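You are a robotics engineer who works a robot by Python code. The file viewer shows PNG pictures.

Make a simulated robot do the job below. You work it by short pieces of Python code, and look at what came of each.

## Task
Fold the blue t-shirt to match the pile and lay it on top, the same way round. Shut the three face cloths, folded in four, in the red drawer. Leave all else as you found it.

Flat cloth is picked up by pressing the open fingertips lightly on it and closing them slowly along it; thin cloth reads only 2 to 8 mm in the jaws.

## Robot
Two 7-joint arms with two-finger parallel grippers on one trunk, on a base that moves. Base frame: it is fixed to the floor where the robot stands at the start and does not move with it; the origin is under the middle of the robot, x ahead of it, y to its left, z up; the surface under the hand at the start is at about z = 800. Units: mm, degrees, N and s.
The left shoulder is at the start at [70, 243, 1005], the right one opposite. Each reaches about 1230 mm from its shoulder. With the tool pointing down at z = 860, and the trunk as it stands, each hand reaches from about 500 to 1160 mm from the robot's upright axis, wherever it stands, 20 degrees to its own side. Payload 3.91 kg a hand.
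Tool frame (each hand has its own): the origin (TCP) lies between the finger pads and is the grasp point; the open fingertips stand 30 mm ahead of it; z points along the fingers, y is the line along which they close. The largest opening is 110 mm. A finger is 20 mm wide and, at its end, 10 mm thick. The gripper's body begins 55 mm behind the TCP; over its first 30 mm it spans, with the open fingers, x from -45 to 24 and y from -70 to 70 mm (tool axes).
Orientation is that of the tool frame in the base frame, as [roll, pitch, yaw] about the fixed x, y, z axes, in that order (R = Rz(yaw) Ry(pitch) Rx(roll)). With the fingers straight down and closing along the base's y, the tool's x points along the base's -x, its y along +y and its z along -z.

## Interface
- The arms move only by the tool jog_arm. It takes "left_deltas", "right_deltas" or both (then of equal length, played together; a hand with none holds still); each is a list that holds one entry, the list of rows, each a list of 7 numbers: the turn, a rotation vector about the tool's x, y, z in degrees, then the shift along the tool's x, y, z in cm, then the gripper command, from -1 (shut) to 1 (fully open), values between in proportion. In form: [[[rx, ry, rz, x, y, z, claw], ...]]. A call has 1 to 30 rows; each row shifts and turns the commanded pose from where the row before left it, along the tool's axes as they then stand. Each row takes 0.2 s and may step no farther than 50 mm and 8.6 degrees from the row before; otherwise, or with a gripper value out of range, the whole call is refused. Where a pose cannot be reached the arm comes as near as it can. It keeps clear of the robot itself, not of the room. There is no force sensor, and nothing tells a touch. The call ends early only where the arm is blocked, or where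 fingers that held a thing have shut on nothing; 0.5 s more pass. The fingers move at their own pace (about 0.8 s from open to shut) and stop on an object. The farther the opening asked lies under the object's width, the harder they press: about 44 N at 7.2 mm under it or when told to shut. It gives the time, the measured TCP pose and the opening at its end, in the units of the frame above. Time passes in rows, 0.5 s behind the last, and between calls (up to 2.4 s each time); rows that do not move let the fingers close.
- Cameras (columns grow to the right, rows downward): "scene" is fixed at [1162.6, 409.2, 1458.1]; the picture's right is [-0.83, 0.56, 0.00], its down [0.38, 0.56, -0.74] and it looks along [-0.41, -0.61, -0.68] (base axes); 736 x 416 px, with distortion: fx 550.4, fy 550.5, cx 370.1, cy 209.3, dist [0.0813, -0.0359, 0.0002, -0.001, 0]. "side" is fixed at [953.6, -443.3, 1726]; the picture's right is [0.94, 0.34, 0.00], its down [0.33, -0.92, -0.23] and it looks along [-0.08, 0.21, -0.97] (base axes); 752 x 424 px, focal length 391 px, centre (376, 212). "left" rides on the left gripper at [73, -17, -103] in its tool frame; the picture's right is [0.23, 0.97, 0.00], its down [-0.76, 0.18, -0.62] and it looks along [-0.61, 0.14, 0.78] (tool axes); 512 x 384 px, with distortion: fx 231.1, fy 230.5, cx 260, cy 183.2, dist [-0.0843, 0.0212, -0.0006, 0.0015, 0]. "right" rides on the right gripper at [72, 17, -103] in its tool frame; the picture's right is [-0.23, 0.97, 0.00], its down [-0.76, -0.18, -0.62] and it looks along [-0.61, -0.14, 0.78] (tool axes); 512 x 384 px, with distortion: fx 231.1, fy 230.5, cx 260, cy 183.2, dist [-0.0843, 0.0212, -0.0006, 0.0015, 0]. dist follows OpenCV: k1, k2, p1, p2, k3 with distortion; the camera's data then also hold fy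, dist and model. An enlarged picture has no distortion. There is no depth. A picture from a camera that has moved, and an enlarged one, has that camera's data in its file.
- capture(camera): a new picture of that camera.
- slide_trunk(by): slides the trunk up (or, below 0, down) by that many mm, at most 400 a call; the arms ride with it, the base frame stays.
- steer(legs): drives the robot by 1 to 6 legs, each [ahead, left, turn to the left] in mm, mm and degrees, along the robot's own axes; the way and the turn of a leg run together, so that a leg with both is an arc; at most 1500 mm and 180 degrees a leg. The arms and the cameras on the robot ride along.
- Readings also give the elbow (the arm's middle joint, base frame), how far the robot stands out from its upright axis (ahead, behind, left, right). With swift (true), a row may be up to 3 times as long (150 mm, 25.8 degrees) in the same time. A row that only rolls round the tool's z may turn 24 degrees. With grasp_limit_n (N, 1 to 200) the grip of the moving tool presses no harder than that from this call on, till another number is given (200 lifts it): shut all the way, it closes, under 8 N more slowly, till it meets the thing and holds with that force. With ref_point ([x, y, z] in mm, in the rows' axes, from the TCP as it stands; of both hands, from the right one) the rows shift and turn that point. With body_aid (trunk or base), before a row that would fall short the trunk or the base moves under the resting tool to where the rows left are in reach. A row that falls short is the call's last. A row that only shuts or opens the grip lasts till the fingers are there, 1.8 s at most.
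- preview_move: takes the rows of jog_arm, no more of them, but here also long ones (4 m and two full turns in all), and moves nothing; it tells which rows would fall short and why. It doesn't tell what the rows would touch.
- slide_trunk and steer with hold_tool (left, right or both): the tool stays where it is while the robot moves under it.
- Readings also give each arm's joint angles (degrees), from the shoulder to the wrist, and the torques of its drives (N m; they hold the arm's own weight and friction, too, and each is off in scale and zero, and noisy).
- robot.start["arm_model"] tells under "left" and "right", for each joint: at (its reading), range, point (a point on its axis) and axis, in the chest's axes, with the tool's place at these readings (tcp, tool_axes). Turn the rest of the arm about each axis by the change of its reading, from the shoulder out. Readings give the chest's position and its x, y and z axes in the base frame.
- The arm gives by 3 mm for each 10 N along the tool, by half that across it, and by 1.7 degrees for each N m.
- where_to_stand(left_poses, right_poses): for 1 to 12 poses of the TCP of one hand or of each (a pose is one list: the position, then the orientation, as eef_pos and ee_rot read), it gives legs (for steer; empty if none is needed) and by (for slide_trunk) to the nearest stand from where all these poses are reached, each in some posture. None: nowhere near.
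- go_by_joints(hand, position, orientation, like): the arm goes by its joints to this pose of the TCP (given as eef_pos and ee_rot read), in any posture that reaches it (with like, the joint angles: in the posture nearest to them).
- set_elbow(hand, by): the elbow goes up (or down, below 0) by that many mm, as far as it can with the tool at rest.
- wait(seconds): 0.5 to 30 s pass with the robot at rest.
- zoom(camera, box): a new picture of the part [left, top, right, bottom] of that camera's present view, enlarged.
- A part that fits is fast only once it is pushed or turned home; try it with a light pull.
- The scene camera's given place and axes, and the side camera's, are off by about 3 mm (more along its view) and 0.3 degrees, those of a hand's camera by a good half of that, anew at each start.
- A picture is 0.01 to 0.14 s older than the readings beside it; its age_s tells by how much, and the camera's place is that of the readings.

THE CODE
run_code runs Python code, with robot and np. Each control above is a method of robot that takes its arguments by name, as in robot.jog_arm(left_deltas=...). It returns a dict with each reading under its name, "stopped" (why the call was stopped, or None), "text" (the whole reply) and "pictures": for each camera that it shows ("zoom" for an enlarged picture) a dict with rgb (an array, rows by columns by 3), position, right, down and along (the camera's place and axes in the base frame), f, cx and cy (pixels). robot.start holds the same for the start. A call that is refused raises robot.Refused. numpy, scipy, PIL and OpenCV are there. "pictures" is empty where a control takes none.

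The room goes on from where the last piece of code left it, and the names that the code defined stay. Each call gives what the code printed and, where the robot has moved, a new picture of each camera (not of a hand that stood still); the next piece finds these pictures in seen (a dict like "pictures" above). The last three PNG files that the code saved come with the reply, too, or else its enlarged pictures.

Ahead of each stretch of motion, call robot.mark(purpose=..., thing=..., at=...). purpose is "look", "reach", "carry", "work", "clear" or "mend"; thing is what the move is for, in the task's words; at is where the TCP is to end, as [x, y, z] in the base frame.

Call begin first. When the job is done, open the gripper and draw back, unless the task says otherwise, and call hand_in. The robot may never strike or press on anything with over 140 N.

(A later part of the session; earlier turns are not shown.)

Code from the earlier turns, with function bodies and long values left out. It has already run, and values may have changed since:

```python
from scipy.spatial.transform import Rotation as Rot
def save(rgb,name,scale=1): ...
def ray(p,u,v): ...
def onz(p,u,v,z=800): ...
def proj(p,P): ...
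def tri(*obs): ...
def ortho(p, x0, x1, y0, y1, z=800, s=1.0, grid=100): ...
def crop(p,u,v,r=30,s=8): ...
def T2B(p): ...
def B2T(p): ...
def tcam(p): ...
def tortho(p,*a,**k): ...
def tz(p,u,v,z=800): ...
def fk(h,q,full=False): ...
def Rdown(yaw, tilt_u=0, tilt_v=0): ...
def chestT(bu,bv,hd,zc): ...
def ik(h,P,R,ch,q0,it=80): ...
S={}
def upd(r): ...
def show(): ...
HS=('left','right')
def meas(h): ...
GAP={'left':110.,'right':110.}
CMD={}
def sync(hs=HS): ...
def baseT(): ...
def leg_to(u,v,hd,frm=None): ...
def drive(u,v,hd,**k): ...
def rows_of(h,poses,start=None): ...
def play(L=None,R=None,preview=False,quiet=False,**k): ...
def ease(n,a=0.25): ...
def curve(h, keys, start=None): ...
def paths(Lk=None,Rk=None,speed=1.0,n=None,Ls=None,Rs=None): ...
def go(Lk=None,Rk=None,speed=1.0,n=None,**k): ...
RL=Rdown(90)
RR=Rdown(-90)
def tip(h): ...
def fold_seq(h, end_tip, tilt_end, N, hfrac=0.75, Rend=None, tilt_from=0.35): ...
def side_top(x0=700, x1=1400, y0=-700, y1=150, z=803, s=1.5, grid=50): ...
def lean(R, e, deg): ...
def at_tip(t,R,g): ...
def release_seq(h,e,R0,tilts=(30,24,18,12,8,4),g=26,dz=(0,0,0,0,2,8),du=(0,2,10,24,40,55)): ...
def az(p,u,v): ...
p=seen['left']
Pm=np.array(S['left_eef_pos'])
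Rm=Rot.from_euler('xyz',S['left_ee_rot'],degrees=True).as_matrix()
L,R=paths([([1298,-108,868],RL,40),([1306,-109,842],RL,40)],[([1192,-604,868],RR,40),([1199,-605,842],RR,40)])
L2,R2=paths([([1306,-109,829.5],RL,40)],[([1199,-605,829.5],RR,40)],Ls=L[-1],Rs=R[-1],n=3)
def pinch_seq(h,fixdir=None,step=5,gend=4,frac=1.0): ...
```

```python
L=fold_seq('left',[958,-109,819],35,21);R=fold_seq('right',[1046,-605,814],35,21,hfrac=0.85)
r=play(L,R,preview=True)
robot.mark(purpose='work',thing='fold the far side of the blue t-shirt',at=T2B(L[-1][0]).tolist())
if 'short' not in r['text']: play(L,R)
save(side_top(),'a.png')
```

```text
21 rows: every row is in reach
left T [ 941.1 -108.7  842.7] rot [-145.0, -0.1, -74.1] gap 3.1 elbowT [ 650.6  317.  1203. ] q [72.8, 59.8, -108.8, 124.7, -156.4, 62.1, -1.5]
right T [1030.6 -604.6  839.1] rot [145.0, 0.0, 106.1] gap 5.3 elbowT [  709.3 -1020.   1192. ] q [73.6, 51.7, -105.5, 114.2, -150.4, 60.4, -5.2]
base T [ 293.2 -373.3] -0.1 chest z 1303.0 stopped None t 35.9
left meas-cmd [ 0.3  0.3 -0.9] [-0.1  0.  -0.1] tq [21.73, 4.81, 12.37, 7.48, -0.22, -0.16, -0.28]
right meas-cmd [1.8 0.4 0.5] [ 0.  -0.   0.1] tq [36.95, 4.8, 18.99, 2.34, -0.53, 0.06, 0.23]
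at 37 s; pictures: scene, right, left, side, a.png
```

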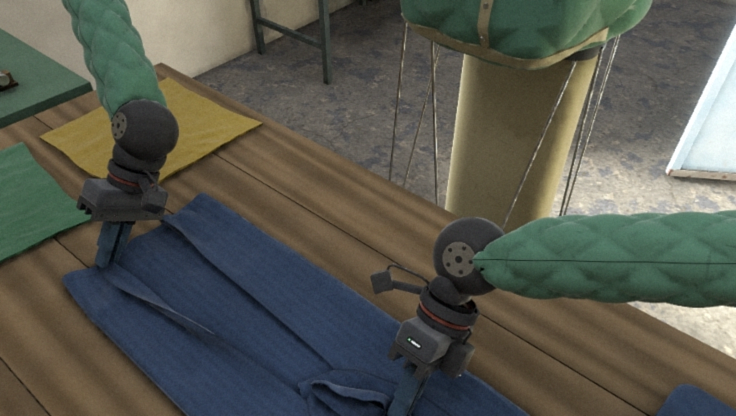

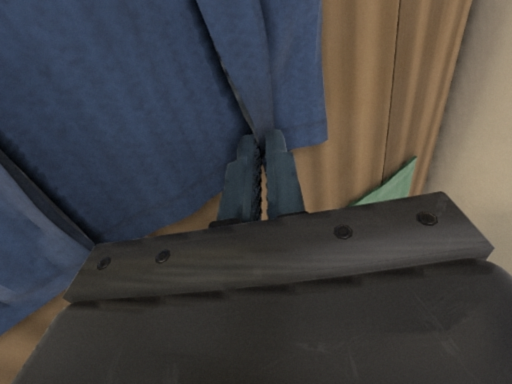

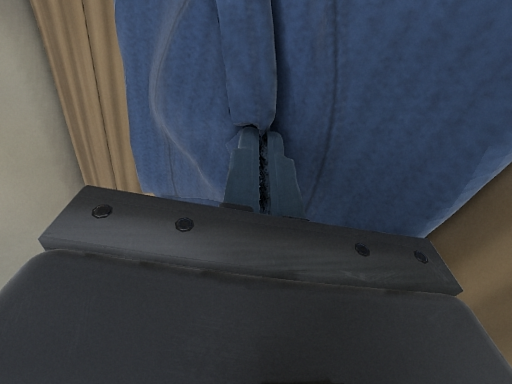

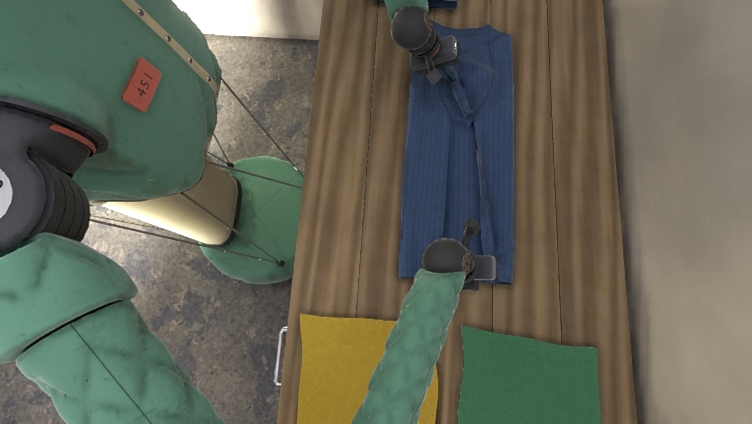

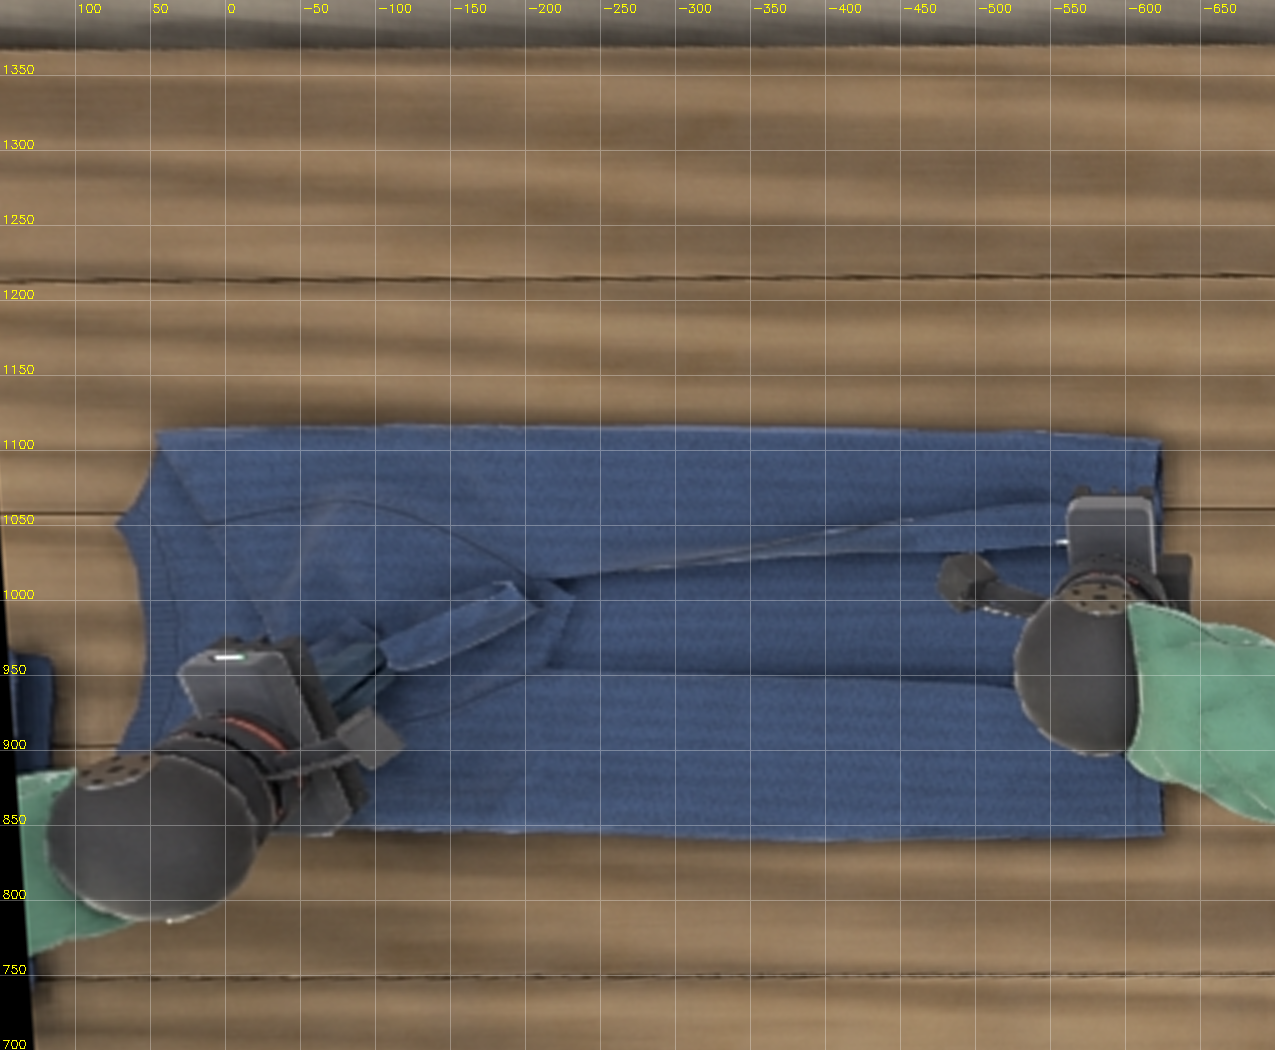

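```python
show()
def segd(a,b,c,d):
    t=np.linspace(0,1,25)[:,None];A=a+(b-a)*t;B=c+(d-c)*t
    return np.linalg.norm(A[:,None]-B[None],axis=2).min()
def parts(h,q,ch):
    p,r,pts,axs=fk(h,q,True);c,Rc=ch;W=lambda x:c+Rc@x
    P=W(p);R=Rc@r;sy=-17 if h=='left' else 17
    T=lambda *x:P+R@np.array(x,float)
    e,w=W(pts[3]),W(pts[5]);m=(e+w)/2
    return [(W(pts[1]),e,65),(e,m,55),(m,w,40),(w,T(0,0,-130),46),(T(-10,-25,-85),T(-10,25,-85),38),(T(40,sy,-115),T(82,sy,-112),18),(T(0,0,-55),T(0,0,25),14)]
def clear(ql,qr,ch):
    A=parts('left',ql,ch);B=parts('right',qr,ch)
    return min(segd(a,b,c,d)-r1-r2 for a,b,r1 in A for c,d,r2 in B)
def sim(steps,ql=None,qr=None,verbose=True):
    ql=np.array(S['left_joint angles'] if ql is None else ql);qr=np.array(S['right_joint angles'] if qr is None else qr)
    for name,st,l,r in steps:
        ch=chestT(*st)
        ql,el,eL=ik('left',l[0],l[1],ch,ql);qr,er,eR=ik('right',r[0],r[1],ch,qr)
        if verbose: print(f'{name:8s} errs {el:.0f} {er:.0f} clear {clear(ql,qr,ch):.0f} L',ql.round(0),eL.round(0),'R',qr.round(0),eR.round(0))
    return ql,qr
for st in ((293,-373,0,1303),(293,-270,0,1303)):
  for yl,yr,near in ((180,-180,'R'),(180,0,'R'),(0,-180,'L'),(0,0,'L')):
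    print(st,yl,yr,'near hand',near)
    ul,ur=(1065,890) if near=='R' else (890,1065)
    sim([('a',st,([ul,-300,900],Rdown((yl+90)/2)),([ur,-600,900],Rdown((yr-90)/2))),
     ('hem',st,([ul,-602,832],Rdown(yl)),([ur,-602,832],Rdown(yr))),
     ('mid',st,([ul,-290,1050],Rdown(yl)),([ur,-290,1050],Rdown(yr))),
     ('collar',st,([ul,20,845],Rdown(yl,0,-35)),([ur,20,845],Rdown(yr,0,-35)))])
```

```text
left T [ 941.1 -108.7  842.7] rot [-145.0, -0.1, -74.1] gap 3.1 elbowT [ 650.6  317.  1203. ] q [72.8, 59.8, -108.8, 124.7, -156.4, 62.1, -1.5]
right T [1030.6 -604.6  839.1] rot [145.0, 0.0, 106.1] gap 5.3 elbowT [  709.3 -1020.   1192. ] q [73.6, 51.7, -105.5, 114.2, -150.4, 60.4, -5.2]
base T [ 293.2 -373.3] -0.1 chest z 1303.0 stopped None t 35.9
(293, -373, 0, 1303) 180 -180 near hand R
a        errs 0 0 clear 202 L [  75.   33.  -93.   96. -104.   81.   20.] [ 822.  128. 1180.] R [  73.   56.  -96.  122. -109.   78.   24.] [  683. -1042.  1202.]
hem      errs 0 0 clear 31 L [  69.    2.  -91.   71. -110.   82.   71.] [ 868. -150. 1107.] R [  65.   54.  -94.  118. -115.   76.   68.] [  676. -1034.  1157.]
mid      errs 0 0 clear 31 L [ 80.  35. -83. 101. -98.  92.  65.] [ 821.  147. 1224.] R [  78.   22.  -84.  115. -100.   95.   91.] [ 866. -788. 1199.]
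collar   errs 0 72 clear -4 L [ 55.  59. -74.  87. -72.  63.  14.] [ 621.  315. 1137.] R [  66.  -21.  -99.   54. -113.  113.   83.] [ 811. -389. 1101.]
(293, -373, 0, 1303) 180 0 near hand R
a        errs 0 0 clear 230 L [  75.   33.  -93.   96. -104.   81.   20.] [ 822.  128. 1180.] R [  90.   52. -117.  122. -105.   67.  -62.] [  719. -1026.  1291.]
hem      errs 0 0 clear 75 L [  69.    2.  -91.   71. -110.   82.   71.] [ 868. -150. 1107.] R [  89.   49. -123.  118. -109.   61. -106.] [  739. -1006.  1275.]
mid      errs 0 0 clear 67 L [ 80.  35. -83. 101. -98.  92.  65.] [ 821.  147. 1224.] R [  98.   21. -106.  115.  -88.   75.  -87.] [ 878. -774. 1368.]
collar   errs 0 76 clear 20 L [ 55.  59. -74.  87. -72.  63.  14.] [ 621.  315. 1137.] R [  68.  -21. -101.   54. -110.  112.  -97.] [ 815. -389. 1111.]
(293, -373, 0, 1303) 0 -180 near hand L
a        errs 0 0 clear 230 L [  88.   36. -113.  119. -104.   70.  -49.] [ 818.  161. 1271.] R [  77.   45.  -95.   99. -102.   77.   10.] [ 757. -977. 1207.]
hem      errs 0 0 clear 51 L [  82.    3. -112.   95. -101.   68.  -85.] [ 897. -139. 1212.] R [  71.   44.  -94.   95. -106.   74.   54.] [ 753. -967. 1165.]
mid      errs 0 0 clear 77 L [ 100.   39. -109.  124.  -91.   75.  -97.] [ 798.  185. 1370.] R [ 83.  19. -87.  92. -97.  91.  73.] [ 883. -756. 1239.]
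collar   errs 0 265 clear 221 L [  80.   74. -113.  110.  -66.   43. -165.] [ 540.  379. 1257.] R [  69.  -21. -102.   20. -114.  104.   58.] [ 821. -389. 1124.]
(293, -373, 0, 1303) 0 0 near hand L
a        errs 0 0 clear 188 L [  88.   36. -113.  119. -104.   70.  -49.] [ 818.  161. 1271.] R [  91.   43. -116.   99.  -93.   65.  -78.] [ 784. -958. 1299.]
hem      errs 0 0 clear 31 L [  82.    3. -112.   95. -101.   68.  -85.] [ 897. -139. 1212.] R [  88.   41. -118.   95.  -95.   61. -124.] [ 794. -943. 1269.]
mid      errs 0 0 clear 31 L [ 100.   39. -109.  124.  -91.   75.  -97.] [ 798.  185. 1370.] R [  98.   17. -107.   92.  -83.   75. -107.] [ 887. -741. 1364.]
collar   errs 0 267 clear 206 L [  80.   74. -113.  110.  -66.   43. -165.] [ 540.  379. 1257.] R [  72.  -21. -112.   21. -102.  102. -121.] [ 827. -391. 1137.]
(293, -270, 0, 1303) 180 -180 near hand R
a        errs 0 0 clear 202 L [  73.   23.  -91.   91. -105.   83.   24.] [ 854.  149. 1157.] R [  75.   65.  -99.  121. -107.   75.   14.] [ 611. -991. 1233.]
hem      errs 0 0 clear 31 L [  67.  -10.  -89.   57. -112.   82.   68.] [ 850. -157. 1102.] R [  68.   64.  -98.  117. -112.   71.   58.] [ 616. -982. 1199.]
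mid      errs 0 0 clear 31 L [  77.   25.  -80.   96. -101.   96.   70.] [ 859.  164. 1198.] R [ 81.  34. -88. 121. -98.  91.  87.] [ 826. -787. 1234.]
collar   errs 0 0 clear 10 L [ 52.  54. -69.  91. -80.  62.  25.] [ 646.  385. 1099.] R [  74.  -14. -107.   72. -101.  108.   90.] [ 856. -347. 1151.]
(293, -270, 0, 1303) 180 0 near hand R
a        errs 0 0 clear 230 L [  73.   23.  -91.   91. -105.   83.   24.] [ 854.  149. 1157.] R [  93.   63. -119.  121. -104.   66.  -74.] [ 640. -980. 1299.]
hem      errs 0 0 clear 72 L [  67.  -10.  -89.   57. -112.   82.   68.] [ 850. -157. 1102.] R [  90.   59. -125.  117. -108.   60. -117.] [ 664. -964. 1284.]
mid      errs 0 0 clear 73 L [  77.   25.  -80.   96. -101.   96.   70.] [ 859.  164. 1198.] R [ 100.   32. -109.  121.  -90.   74.  -92.] [ 836. -769. 1376.]
collar   errs 0 0 clear 10 L [ 52.  54. -69.  91. -80.  62.  25.] [ 646.  385. 1099.] R [  85.  -19. -121.   72.  -85.   96.  -89.] [ 861. -309. 1242.]
(293, -270, 0, 1303) 0 -180 near hand L
a        errs 0 0 clear 230 L [  85.   26. -109.  114. -103.   72.  -44.] [ 863.  174. 1248.] R [  78.   53.  -97.   98. -100.   75.    2.] [ 709. -924. 1228.]
hem      errs 0 0 clear 38 L [  79.   -7. -110.   83.  -99.   71.  -86.] [ 883. -131. 1190.] R [  73.   51.  -96.   94. -103.   71.   46.] [ 712. -913. 1192.]
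mid      errs 0 0 clear 72 L [  96.   28. -105.  119.  -91.   77.  -90.] [ 854.  197. 1350.] R [ 85.  29. -90.  98. -95.  88.  69.] [ 852. -743. 1260.]
collar   errs 0 6 clear 72 L [  76.   68. -109.  114.  -76.   40. -149.] [ 591.  458. 1232.] R [  75.  -21. -108.   41. -105.  103.   66.] [ 834. -287. 1162.]
(293, -270, 0, 1303) 0 0 near hand L
a        errs 0 0 clear 188 L [  85.   26. -109.  114. -103.   72.  -44.] [ 863.  174. 1248.] R [  93.   50. -118.   98.  -92.   64.  -87.] [ 735. -908. 1306.]
hem      errs 0 0 clear 31 L [  79.   -7. -110.   83.  -99.   71.  -86.] [ 883. -131. 1190.] R [  89.   48. -119.   94.  -94.   60. -132.] [ 748. -894. 1277.]
mid      errs 0 0 clear 31 L [  96.   28. -105.  119.  -91.   77.  -90.] [ 854.  197. 1350.] R [ 100.   27. -110.   98.  -83.   74. -111.] [ 857. -725. 1375.]
collar   errs 0 21 clear 41 L [  76.   68. -109.  114.  -76.   40. -149.] [ 591.  458. 1232.] R [  77.  -21. -114.   42.  -98.  101. -113.] [ 840. -289. 1179.]
at 37 s; pictures: none, as the robot has not moved
```

```python
for st in ((293,-220,0,1303),(293,-300,15,1303),(293,-260,10,1303),(293,-220,-10,1303)):
    print(st)
    for yl,yr in ((180,0),(180,-180)):
      ul,ur=1068,886
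      q=sim([('a',st,([ul,-300,900],Rdown((yl+90)/2)),([ur,-600,900],Rdown((yr-90)/2))),
       ('hem',st,([ul,-602,832],Rdown(yl)),([ur,-602,832],Rdown(yr))),
       ('mid',st,([ul,-290,1050],Rdown(yl)),([ur,-290,1050],Rdown(yr))),
       ('collar',st,([ul,20,845],Rdown(yl,0,-25)),([ur,20,845],Rdown(yr,0,-25))),
       ('pick',st,([1092,25,835],Rdown(yl,0,-8)),([868,25,835],Rdown(yr,0,-8)))])
```

```text
(293, -220, 0, 1303)
a        errs 0 0 clear 233 L [  73.   18.  -89.   87. -106.   85.   25.] [ 865.  154. 1148.] R [  93.   68. -120.  121. -103.   66.  -80.] [ 599. -952. 1300.]
hem      errs 0 0 clear 74 L [  67.  -17.  -88.   48. -112.   82.   65.] [ 831. -169. 1107.] R [  90.   64. -125.  117. -107.   59. -123.] [ 625. -938. 1285.]
mid      errs 0 0 clear 81 L [  77.   20.  -79.   93. -102.   97.   71.] [ 872.  168. 1189.] R [ 101.   38. -110.  124.  -90.   74.  -95.] [ 808. -766. 1375.]
collar   errs 0 0 clear 30 L [ 55.  49. -72.  94. -93.  66.  37.] [ 681.  408. 1096.] R [  86.   -9. -118.   84.  -90.   87.  -85.] [ 889. -344. 1248.]
pick     errs 0 0 clear 65 L [  61.   45.  -78.   91. -105.   76.   44.] [ 723.  378. 1111.] R [  84.   -3. -115.   92.  -96.   74.  -82.] [ 897. -402. 1233.]
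a        errs 0 0 clear 204 L [  73.   18.  -89.   87. -106.   85.   25.] [ 865.  154. 1148.] R [  76.   70. -100.  121. -106.   73.    8.] [ 575. -960. 1246.]
hem      errs 0 0 clear 38 L [  67.  -17.  -88.   48. -112.   82.   65.] [ 831. -169. 1107.] R [  70.   68. -100.  117. -111.   69.   53.] [ 584. -951. 1217.]
mid      errs 0 0 clear 38 L [  77.   20.  -79.   93. -102.   97.   71.] [ 872.  168. 1189.] R [ 83.  40. -90. 124. -97.  90.  84.] [ 798. -783. 1249.]
collar   errs 0 0 clear 30 L [ 55.  49. -72.  94. -93.  66.  37.] [ 681.  408. 1096.] R [  74.   -5. -104.   84. -104.  101.   93.] [ 876. -383. 1149.]
pick     errs 0 0 clear 66 L [  61.   45.  -78.   91. -105.   76.   44.] [ 723.  378. 1111.] R [  71.    1. -101.   92. -109.   88.   95.] [ 874. -439. 1124.]
(293, -300, 15, 1303)
a        errs 0 0 clear 233 L [  73.    7.  -90.   81. -107.   85.   15.] [ 790.  113. 1141.] R [  89.   82. -118.  129. -109.   68.  -70.] [  664. -1003.  1287.]
hem      errs 87 0 clear 122 L [  65.  -21.  -90.   46. -114.   83.   59.] [ 787. -155. 1094.] R [  86.   78. -123.  125. -114.   61. -112.] [ 692. -988. 1275.]
mid      errs 0 0 clear 67 L [  77.    8.  -80.   86. -104.   97.   61.] [ 797.  127. 1185.] R [  98.   48. -107.  129.  -93.   78.  -84.] [ 897. -779. 1347.]
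collar   errs 0 0 clear -5 L [ 58.  34. -72.  82. -93.  74.  26.] [ 620.  318. 1067.] R [  84.    1. -114.   84.  -90.   90.  -80.] [ 934. -351. 1228.]
pick     errs 0 0 clear 26 L [  64.   30.  -79.   79. -105.   79.   32.] [ 660.  295. 1093.] R [  82.    6. -112.   92.  -97.   76.  -76.] [ 946. -404. 1215.]
a        errs 0 0 clear 204 L [  73.    7.  -90.   81. -107.   85.   15.] [ 790.  113. 1141.] R [  73.   83. -100.  129. -110.   71.   20.] [  655. -1007.  1268.]
hem      errs 87 0 clear 91 L [  65.  -21.  -90.   46. -114.   83.   59.] [ 787. -155. 1094.] R [  67.   80. -102.  125. -115.   65.   66.] [ 673. -995. 1247.]
mid      errs 0 0 clear 38 L [  77.    8.  -80.   86. -104.   97.   61.] [ 797.  127. 1185.] R [ 82.  49. -89. 129. -97.  89.  95.] [ 889. -790. 1253.]
collar   errs 0 0 clear -5 L [ 58.  34. -72.  82. -93.  74.  26.] [ 620.  318. 1067.] R [  74.    4. -102.   84. -101.  100.   99.] [ 925. -381. 1150.]
pick     errs 0 0 clear 26 L [  64.   30.  -79.   79. -105.   79.   32.] [ 660.  295. 1093.] R [  72.    9.  -99.   92. -107.   87.  101.] [ 930. -434. 1129.]
(293, -260, 10, 1303)
a        errs 0 0 clear 233 L [  72.    9.  -90.   83. -107.   85.   19.] [ 818.  131. 1141.] R [  91.   79. -119.  126. -107.   68.  -75.] [ 630. -981. 1290.]
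hem      errs 69 0 clear 115 L [  66.  -21.  -90.   44. -113.   82.   60.] [ 801. -158. 1102.] R [  88.   75. -124.  122. -111.   61. -117.] [ 658. -967. 1278.]
mid      errs 0 0 clear 73 L [  77.   11.  -80.   88. -103.   97.   65.] [ 826.  145. 1188.] R [  99.   46. -108.  128.  -92.   77.  -89.] [ 860. -776. 1356.]
collar   errs 0 0 clear 10 L [ 58.  38. -72.  87. -93.  72.  31.] [ 643.  359. 1073.] R [  84.   -1. -115.   86.  -90.   89.  -81.] [ 924. -349. 1236.]
pick     errs 0 0 clear 45 L [  63.   34.  -79.   84. -105.   78.   38.] [ 685.  333. 1097.] R [  83.    5. -113.   94.  -98.   75.  -78.] [ 933. -404. 1221.]
a        errs 0 0 clear 204 L [  72.    9.  -90.   83. -107.   85.   19.] [ 818.  131. 1141.] R [  74.   80. -100.  126. -108.   71.   14.] [ 617. -985. 1263.]
hem      errs 69 0 clear 81 L [  66.  -21.  -90.   44. -113.   82.   60.] [ 801. -158. 1102.] R [  68.   77. -101.  122. -113.   66.   60.] [ 634. -975. 1241.]
mid      errs 0 0 clear 38 L [  77.   11.  -80.   88. -103.   97.   65.] [ 826.  145. 1188.] R [ 83.  48. -90. 128. -97.  89.  90.] [ 852. -789. 1255.]
collar   errs 0 0 clear 10 L [ 58.  38. -72.  87. -93.  72.  31.] [ 643.  359. 1073.] R [  74.    2. -103.   86. -102.  100.   97.] [ 913. -382. 1150.]
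pick     errs 0 0 clear 45 L [  63.   34.  -79.   84. -105.   78.   38.] [ 685.  333. 1097.] R [  72.    8. -100.   94. -108.   87.   99.] [ 914. -436. 1128.]
(293, -220, -10, 1303)
a        errs 0 0 clear 233 L [  73.   31.  -90.   94. -105.   83.   30.] [ 902.  166. 1165.] R [  94.   53. -120.  115. -100.   65.  -81.] [ 592. -941. 1309.]
hem      errs 0 0 clear 84 L [  69.   -3.  -88.   59. -110.   82.   73.] [ 887. -143. 1108.] R [  91.   50. -124.  112. -103.   59. -125.] [ 615. -927. 1289.]
mid      errs 0 0 clear 86 L [  78.   33.  -80.   99. -100.   94.   75.] [ 907.  183. 1207.] R [ 101.   25. -109.  118.  -88.   73.  -99.] [ 774. -755. 1387.]
collar   errs 0 0 clear 42 L [ 55.  63. -75. 100. -88.  59.  39.] [ 711.  425. 1152.] R [  86.  -21. -120.   78.  -88.   87.  -91.] [ 843. -339. 1253.]
pick     errs 0 0 clear 78 L [  60.   59.  -80.   97. -102.   70.   48.] [ 751.  394. 1153.] R [  85.  -14. -116.   87.  -94.   73.  -87.] [ 853. -400. 1239.]
a        errs 0 0 clear 204 L [  73.   31.  -90.   94. -105.   83.   30.] [ 902.  166. 1165.] R [  77.   57.  -99.  115. -105.   75.    6.] [ 558. -953. 1225.]
hem      errs 0 0 clear 38 L [  69.   -3.  -88.   59. -110.   82.   73.] [ 887. -143. 1108.] R [  70.   55.  -98.  112. -110.   72.   50.] [ 559. -944. 1185.]
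mid      errs 0 0 clear 38 L [  78.   33.  -80.   99. -100.   94.   75.] [ 907.  183. 1207.] R [ 82.  28. -88. 118. -98.  91.  80.] [ 764. -775. 1233.]
collar   errs 0 0 clear 38 L [ 55.  63. -75. 100. -88.  59.  39.] [ 711.  425. 1152.] R [  73.  -16. -106.   78. -105.  101.   88.] [ 830. -380. 1145.]
pick     errs 0 0 clear 78 L [  60.   59.  -80.   97. -102.   70.   48.] [ 751.  394. 1153.] R [  70.   -9. -102.   87. -109.   89.   89.] [ 828. -439. 1118.]
at 37 s; pictures: none, as the robot has not moved
```

```python
robot.mark(purpose='clear',thing='the blue t-shirt',at=T2B([930,-230,930]).tolist())
L=release_seq('left',[-1,0,0],RL,tilts=(28,21,14,8,3,0),du=(0,2,10,26,44,60));R=release_seq('right',[-1,0,0],RR,tilts=(28,21,14,8,3,0))
L2,R2=paths([([890,-130,900],Rdown(100),40),([960,-330,940],Rdown(135),40)],[([965,-620,900],Rdown(-100),40),([920,-720,940],Rdown(-135),40)],Ls=L[-1],Rs=R[-1])
r=play(L+L2,R+R2,preview=True)
if 'short' not in r['text']: play(L+L2,R+R2)
save(side_top(),'a.png')
```

```text
15 rows: every row is in reach
left T [ 960.6 -330.9  939.7] rot [179.7, 0.1, -28.8] gap 40.3 elbowT [ 826.  145. 1241.] q [83.1, 34.8, -100.8, 112.5, -101.3, 78.4, 34.7]
right T [ 921.4 -720.7  939. ] rot [-179.8, -0.1, 61.2] gap 40.3 elbowT [  612.  -1098.2  1268. ] q [83.6, 66.2, -102.6, 120.5, -102.1, 75.2, 10.9]
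base T [ 293.3 -373.3] -0.1 chest z 1302.9 stopped None t 41.5
left meas-cmd [ 0.6 -0.9 -0.3] [-0.1  0.3  0.2] tq [30.28, 0.9, 17.22, 3.02, 0.23, -0.15, -0.22]
right meas-cmd [ 1.4 -0.7 -1. ] [0.2 0.1 0.2] tq [31.6, 1.89, 19.35, 0.22, -0.1, 0.07, 0.34]
at 41 s; pictures: scene, right, left, side, a.png
```

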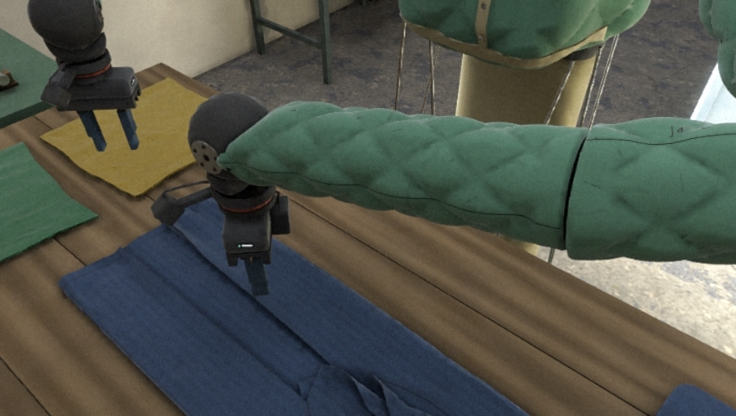

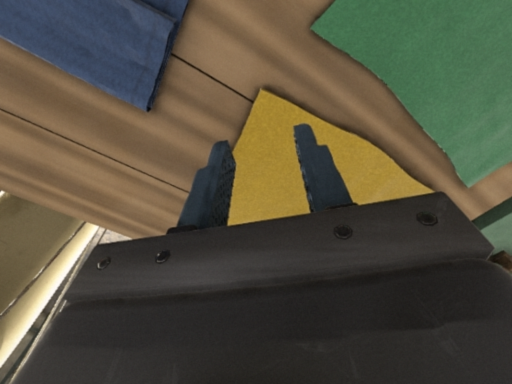

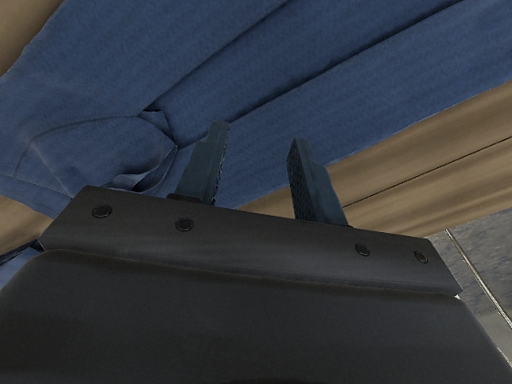

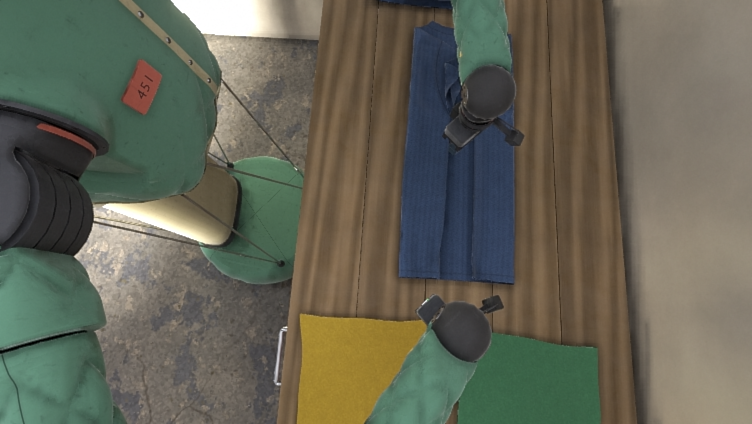

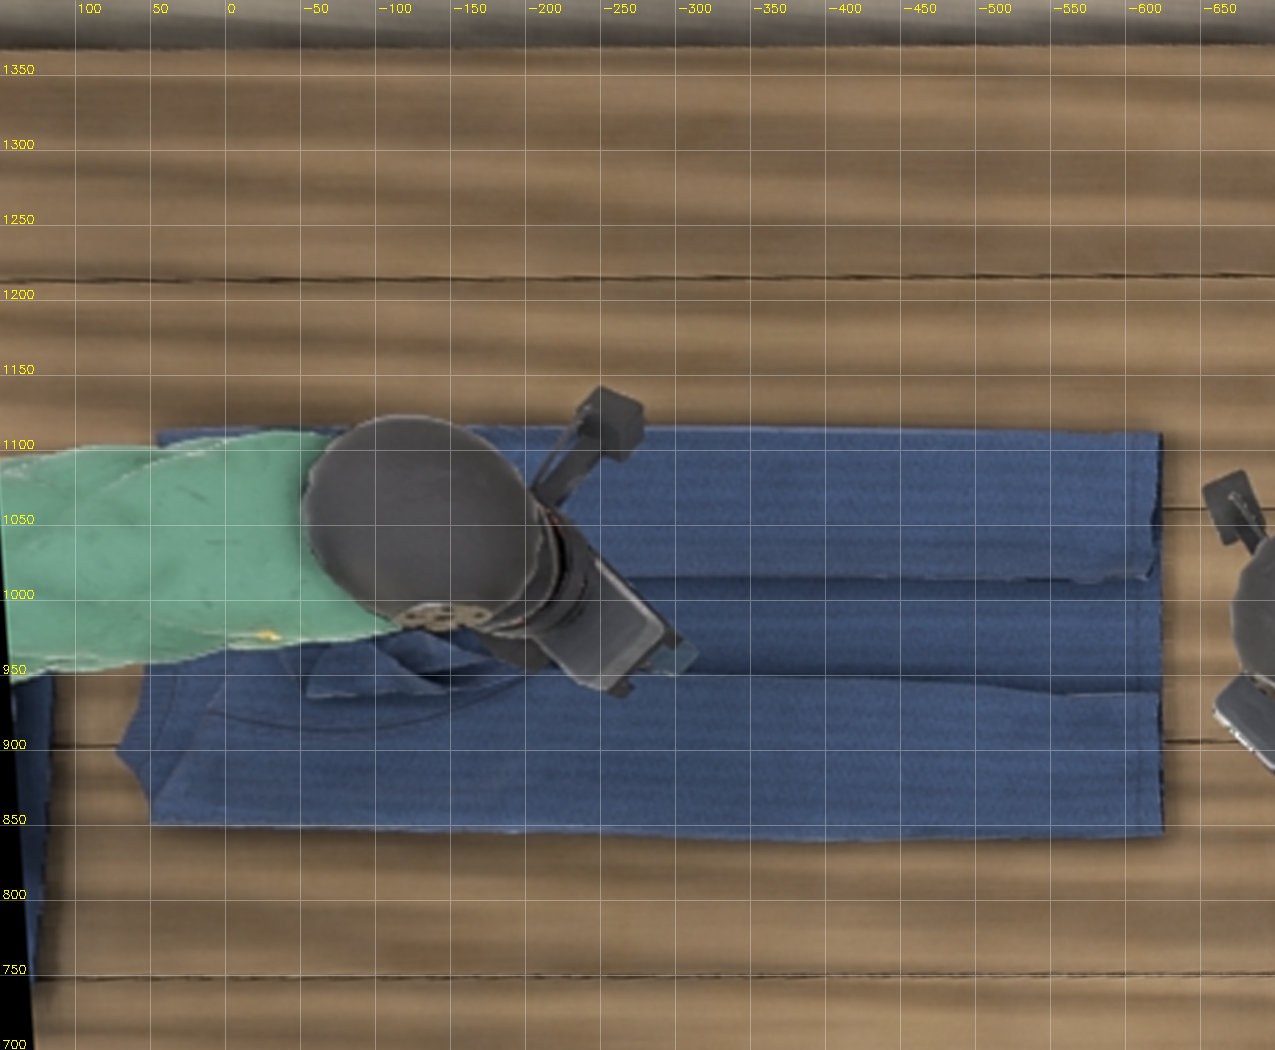

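```python
robot.mark(purpose='reach',thing='the hem of the blue t-shirt',at=T2B([886,-602,850]).tolist())
r=drive(293,-240,-4)
zz=robot.zoom(camera='left',box=[0,0,300,225])['pictures']['zoom'];save(zz['rgb'],'a.png',2)
save(np.hstack([tortho(seen['right'],800,1150,-700,-500,804,2,20),side_top(800,1150,-700,-500,804,2,20)]),'b.png')
```

```text
left T [ 961.2 -243.9  939.1] rot [179.6, 0.0, -32.6] gap 40.3 elbowT [ 858.   238.7 1241. ] q [83.1, 34.8, -100.8, 112.5, -101.3, 78.4, 34.7]
right T [ 896.7 -629.7  940.2] rot [-179.8, 0.0, 57.4] gap 40.3 elbowT [ 563.6 -987.6 1268. ] q [83.7, 66.1, -102.5, 120.5, -102.1, 75.3, 11.0]
base T [ 293.7 -245.2] -3.9 chest z 1302.9 stopped None t 43.2
at 43 s; pictures: scene, right, left, side, a.png, b.png
```

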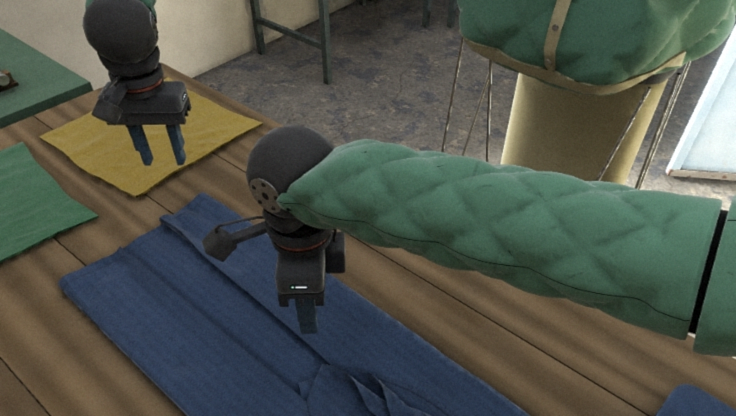

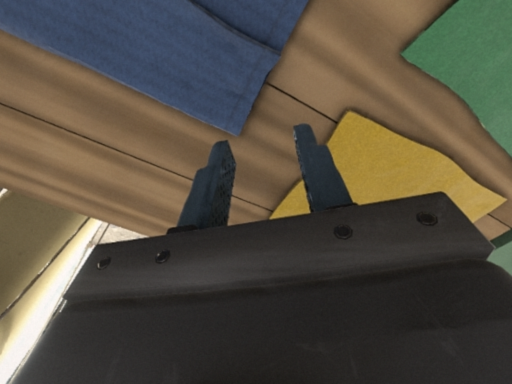

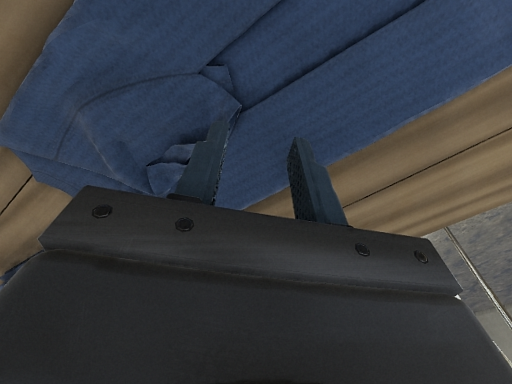

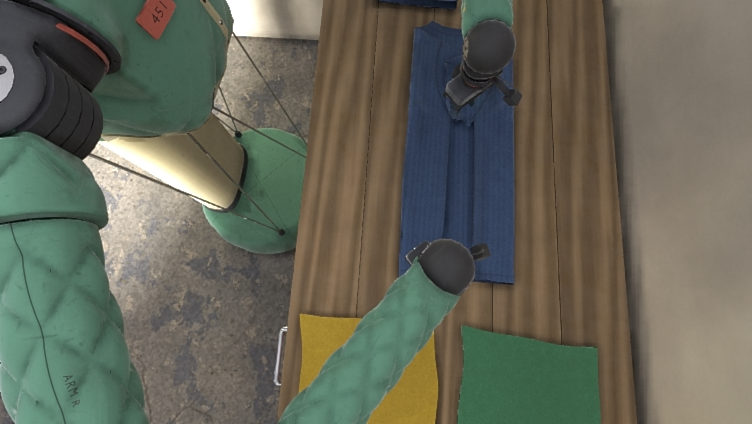

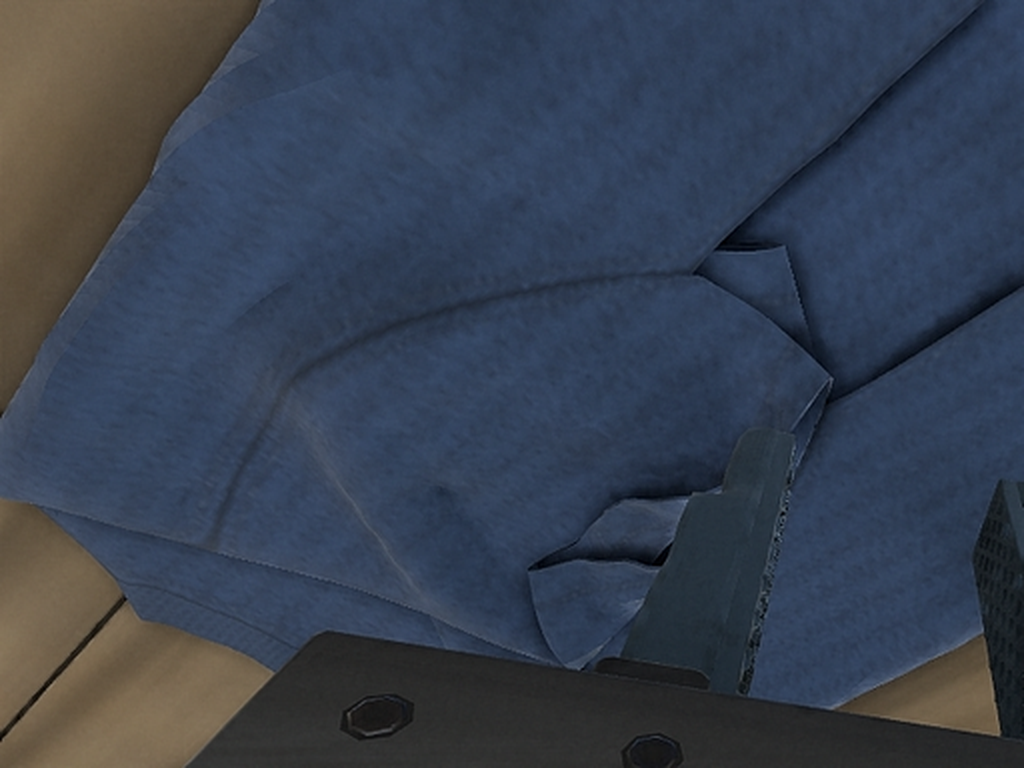

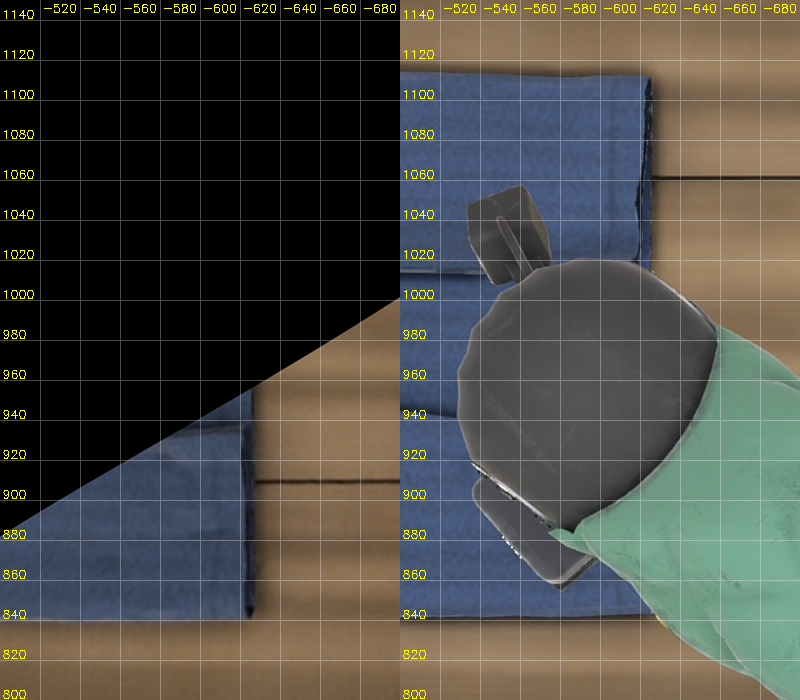

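```python
ZT=800.0
def edge_pose(I,e,R0,g,t,pre=2.5,tmax=9,zt=ZT):
    # I: (u,v) of the inner finger's inner face; e: unit vector from it to the outer finger; t: thickness under the inner finger
    e=np.array(e,float);a=min(tmax,np.degrees(np.arcsin(np.clip(t/(g+10),-1,1))))
    R=lean(R0,e,a);ey=e*np.cos(np.radians(a))-np.array([0,0,1.])*np.sin(np.radians(a))
    return np.array([I[0],I[1],zt+t-pre])+ey*g/2-30*R[:,2],R
def edge_close(I,e,R0,g0,t,gend,step=5,**k):
    gs=list(np.arange(g0-step,max(13,gend+6),-step))+[0,0];seq=[]
    for i,g in enumerate(gs):
        gn=gs[min(i+1,len(gs)-1)];ge=max((g+gn)/2,gend)
        P,R=edge_pose(I,e,R0,ge,t,**k);seq.append((P,R,g))
    return seq
UP=np.array([0,0,1.])
YL=Rdown(180);YR=Rdown(-180);eh=[0,-1,0]
IL=(1076,-581);IR=(876,-581)
pl,rl=edge_pose(IL,eh,YL,48,4.5);pr,rr=edge_pose(IR,eh,YR,48,4.5)
L,R=paths([([1060,-500,925],Rdown(170),46),(pl+UP*45,rl,48),(pl+UP*12,rl,48)],[([882,-612,915],Rdown(-170),46),(pr+UP*45,rr,48),(pr+UP*12,rr,48)])
L2,R2=paths([(pl,rl,48)],[(pr,rr,48)],Ls=L[-1],Rs=R[-1],n=3)
r=play(L+L2,R+R2,preview=True)
if 'short' not in r['text']: play(L+L2,R+R2)
```

```text
16 rows: every row is in reach
left T [1076.  -609.8  832.3] rot [-175.6, 0.0, 15.8] gap 46.2 elbowT [ 875.  -173.9 1157. ] q [74.4, -10.1, -99.2, 54.5, -100.9, 79.7, 71.1]
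right T [ 875.7 -609.7  832.6] rot [-175.4, -0.1, 16.0] gap 46.5 elbowT [ 573.9 -977.  1220. ] q [74.0, 63.6, -103.8, 117.8, -108.4, 65.2, 54.2]
base T [ 293.6 -245.5] -3.9 chest z 1303.5 stopped None t 46.7
left meas-cmd [-0.  -2.6  2.3] [-0.   0.  -0.2] tq [32.81, -3.72, 9.73, 0.27, 0.1, 0.24, -0.3]
right meas-cmd [-0.3 -2.4  2.6] [ 0.2 -0.1  0. ] tq [26.9, 5.38, 14.5, 1.26, -0.17, -0.19, 0.07]
at 47 s; pictures: scene, right, left, side
```

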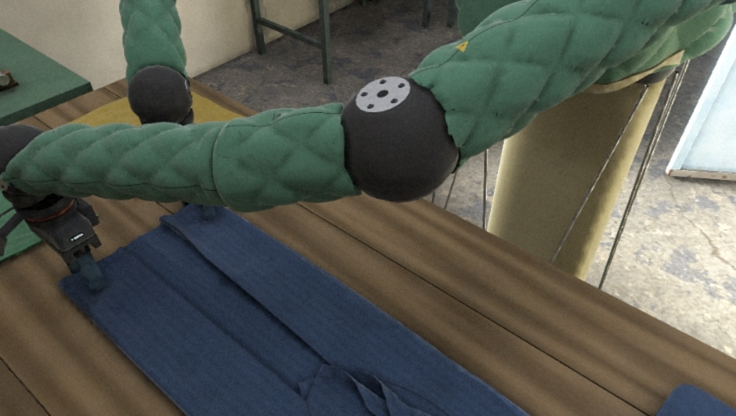

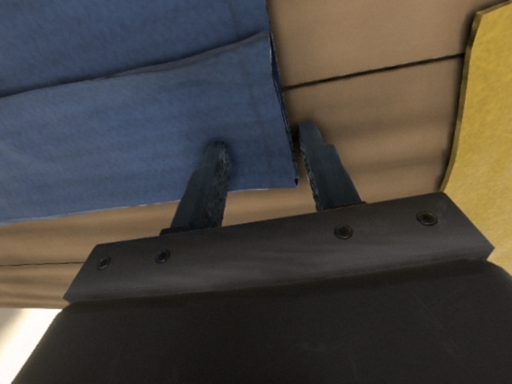

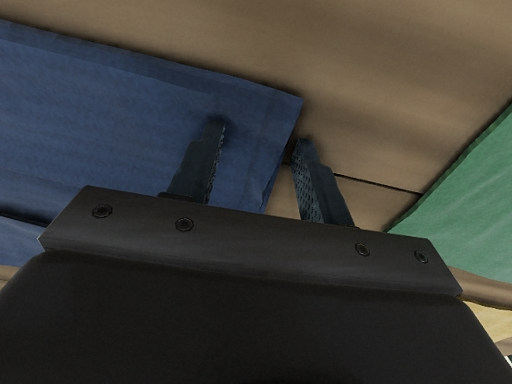

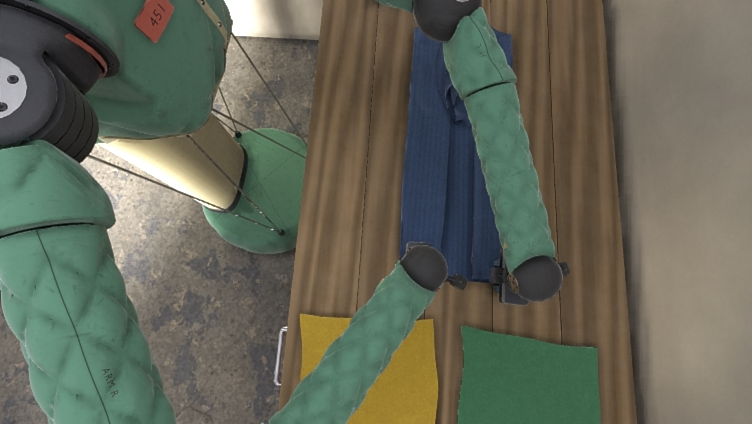

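```python
robot.mark(purpose='work',thing='pinch the hem of the blue t-shirt',at=T2B([876,-588,832]).tolist())
play(edge_close(IL,eh,YL,46.5,4.3,8),edge_close(IR,eh,YR,46.5,4.3,8))
a=robot.zoom(camera='left',box=[170,70,350,205])['pictures']['zoom'];b=robot.zoom(camera='right',box=[170,70,350,205])['pictures']['zoom']
save(np.hstack([a['rgb'],b['rgb']]),'a.png',1.3)
```

```text
left T [1075.9 -592.6  832.8] rot [-171.0, 0.0, 15.8] gap 5.9 elbowT [ 876.2 -173.2 1162. ] q [75.1, -10.1, -100.7, 54.6, -100.9, 83.2, 71.5]
right T [ 876.7 -592.   832.9] rot [-171.0, -0.3, 15.8] gap 6.2 elbowT [ 574.2 -976.1 1215. ] q [72.8, 63.4, -102.5, 117.8, -106.0, 62.1, 53.3]
base T [ 293.6 -245.4] -3.9 chest z 1303.2 stopped None t 54.0
left meas-cmd [-0.1 -3.   2. ] [ 0.  -0.  -0.2] tq [32.09, -4.56, 9.52, 1.49, -0.12, -0.29, -0.3]
right meas-cmd [ 0.7 -2.3  2.1] [-0.  -0.3 -0.2] tq [28.77, 7.3, 14.17, 1.15, -0.16, 0.16, 0.13]
at 54 s; pictures: scene, right, left, side, a.png
```

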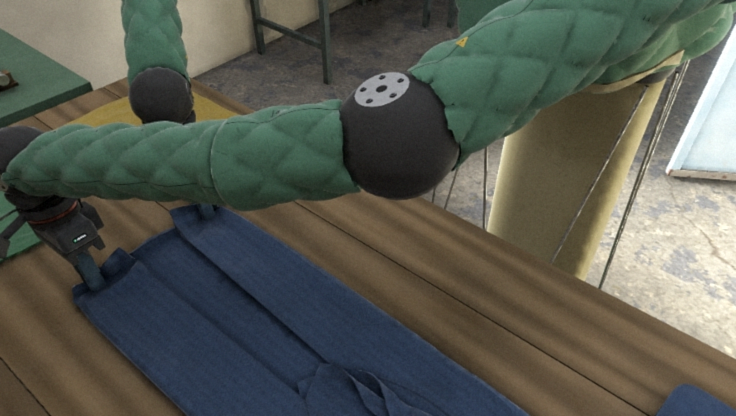

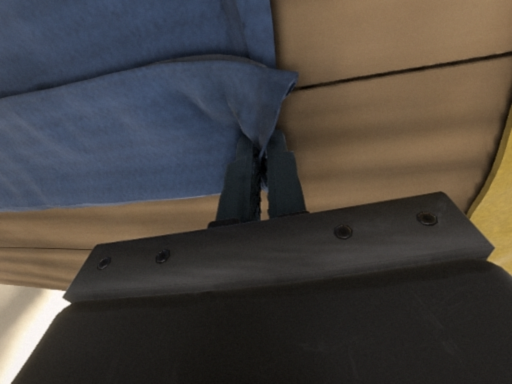

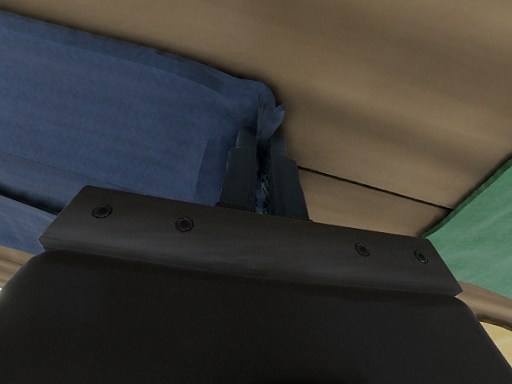

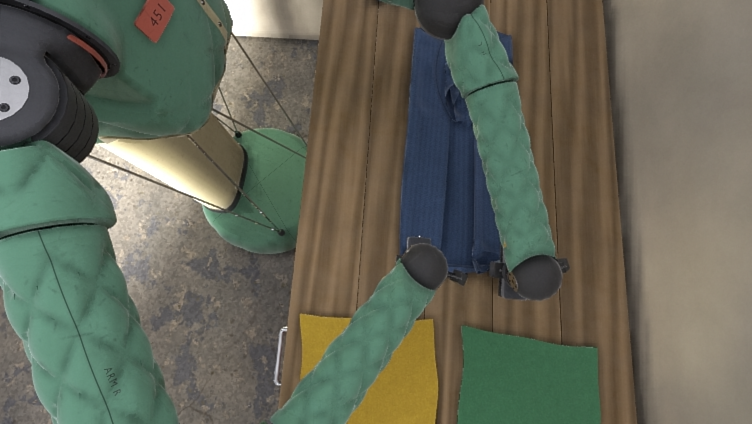

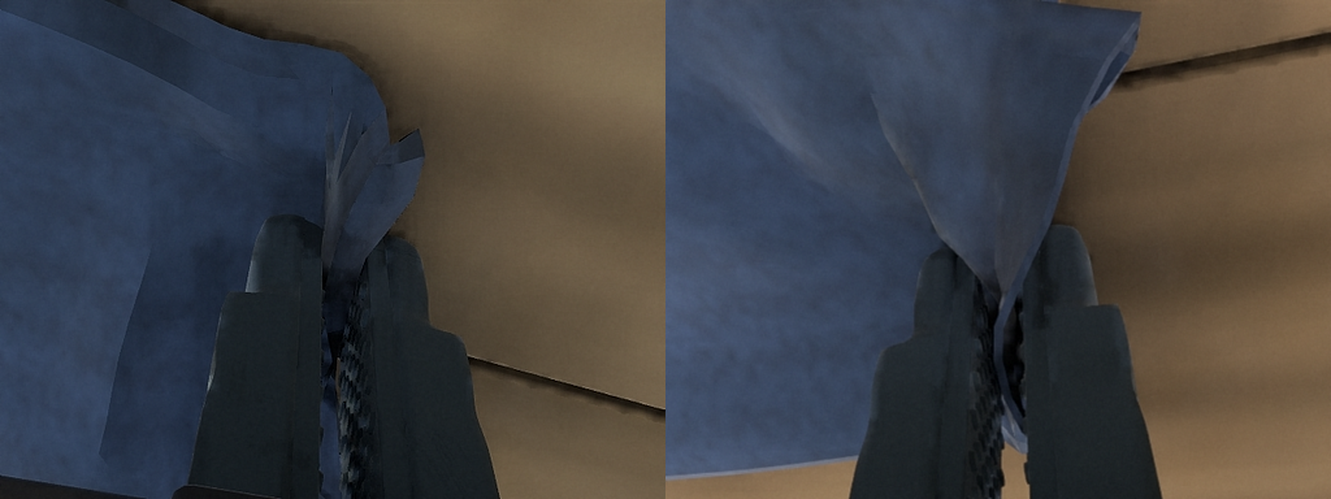

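```python
FL=fold_seq('left',[1078,7,823],34,30,hfrac=0.82);FR=fold_seq('right',[880,7,823],34,30,hfrac=0.82)
r=play(FL,FR,preview=True)
robot.mark(purpose='work',thing='fold the blue t-shirt in half, hem to collar',at=T2B(FR[-1][0]).tolist())
if 'short' not in r['text']: play(FL[:13],FR[:13])
```

```text
30 rows: every row is in reach
left T [1076.1 -364.6 1075. ] rot [-174.6, 0.0, 15.7] gap 5.9 elbowT [ 912.3   94.2 1293. ] q [88.9, 18.9, -91.8, 91.6, -92.9, 93.0, 76.5]
right T [ 876.6 -364.2 1075. ] rot [-174.8, -0.1, 15.8] gap 5.6 elbowT [ 738.9 -866.2 1298. ] q [89.5, 43.5, -93.6, 127.4, -92.5, 81.9, 80.2]
base T [ 293.6 -245.4] -4.0 chest z 1303.2 stopped None t 57.1
left meas-cmd [-0.7 -1.2  0.2] [ 0.2 -0.  -0.3] tq [36.21, -0.06, 16.52, 0.33, 0.22, -0.14, -0.37]
right meas-cmd [-1.  -0.8  0.2] [-0.  -0.1 -0.2] tq [39.99, 0.98, 18.79, -1.68, -0.23, -0.01, 0.19]
at 57 s; pictures: scene, right, left, side
```

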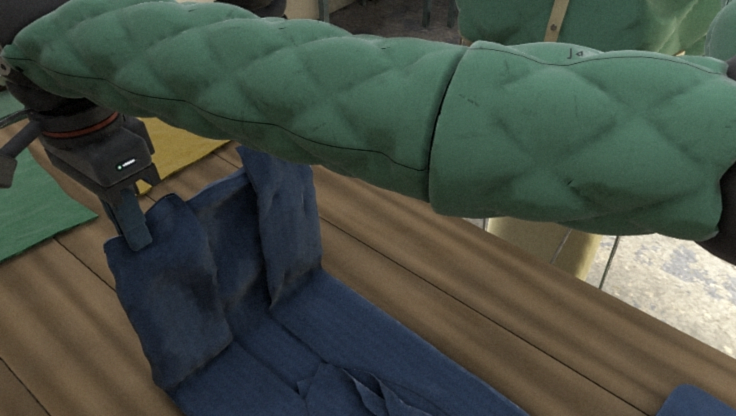

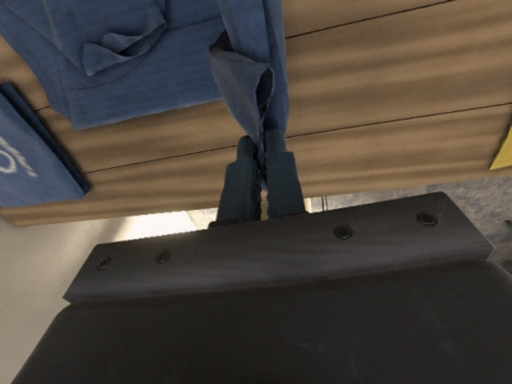

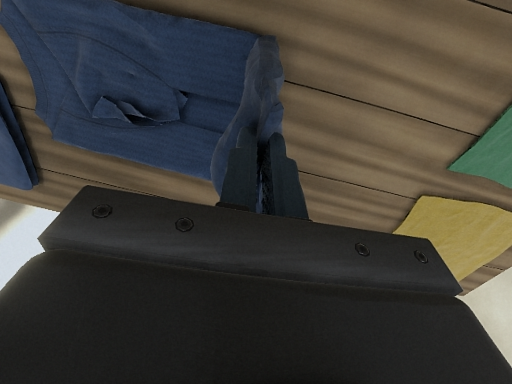

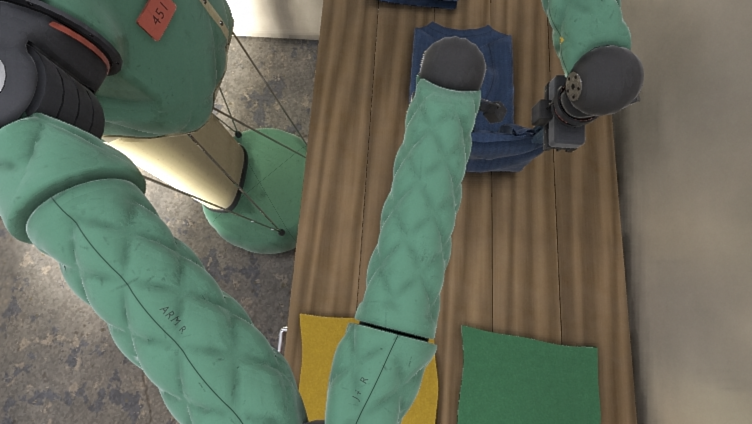

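```python
play(FL[13:],FR[13:])
save(side_top(700,1250,-450,150,810,2,50),'a.png')
```

```text
left T [1078.    19.5  849.8] rot [154.8, 0.0, 16.0] gap 5.3 elbowT [ 702.4  407.2 1173. ] q [65.6, 57.6, -86.5, 96.7, -85.1, 57.9, 36.3]
right T [879.4  18.6 850. ] rot [154.9, 0.0, 15.8] gap 5.6 elbowT [ 866.4 -374.3 1207. ] q [80.7, -12.8, -111.4, 82.3, -95.5, 94.6, 94.3]
base T [ 293.6 -245.4] -3.9 chest z 1303.1 stopped None t 63.1
left meas-cmd [-0.  -0.2 -0.4] [-0.2 -0.1  0. ] tq [25.92, 7.95, 15.16, 5.26, 0.35, -0.32, -0.26]
right meas-cmd [-0.7 -1.1 -0.2] [-0.1 -0.2 -0.1] tq [44.38, -4.88, 20.07, -1.13, -0.19, 0.46, 0.29]
at 63 s; pictures: scene, right, left, side, a.png
```

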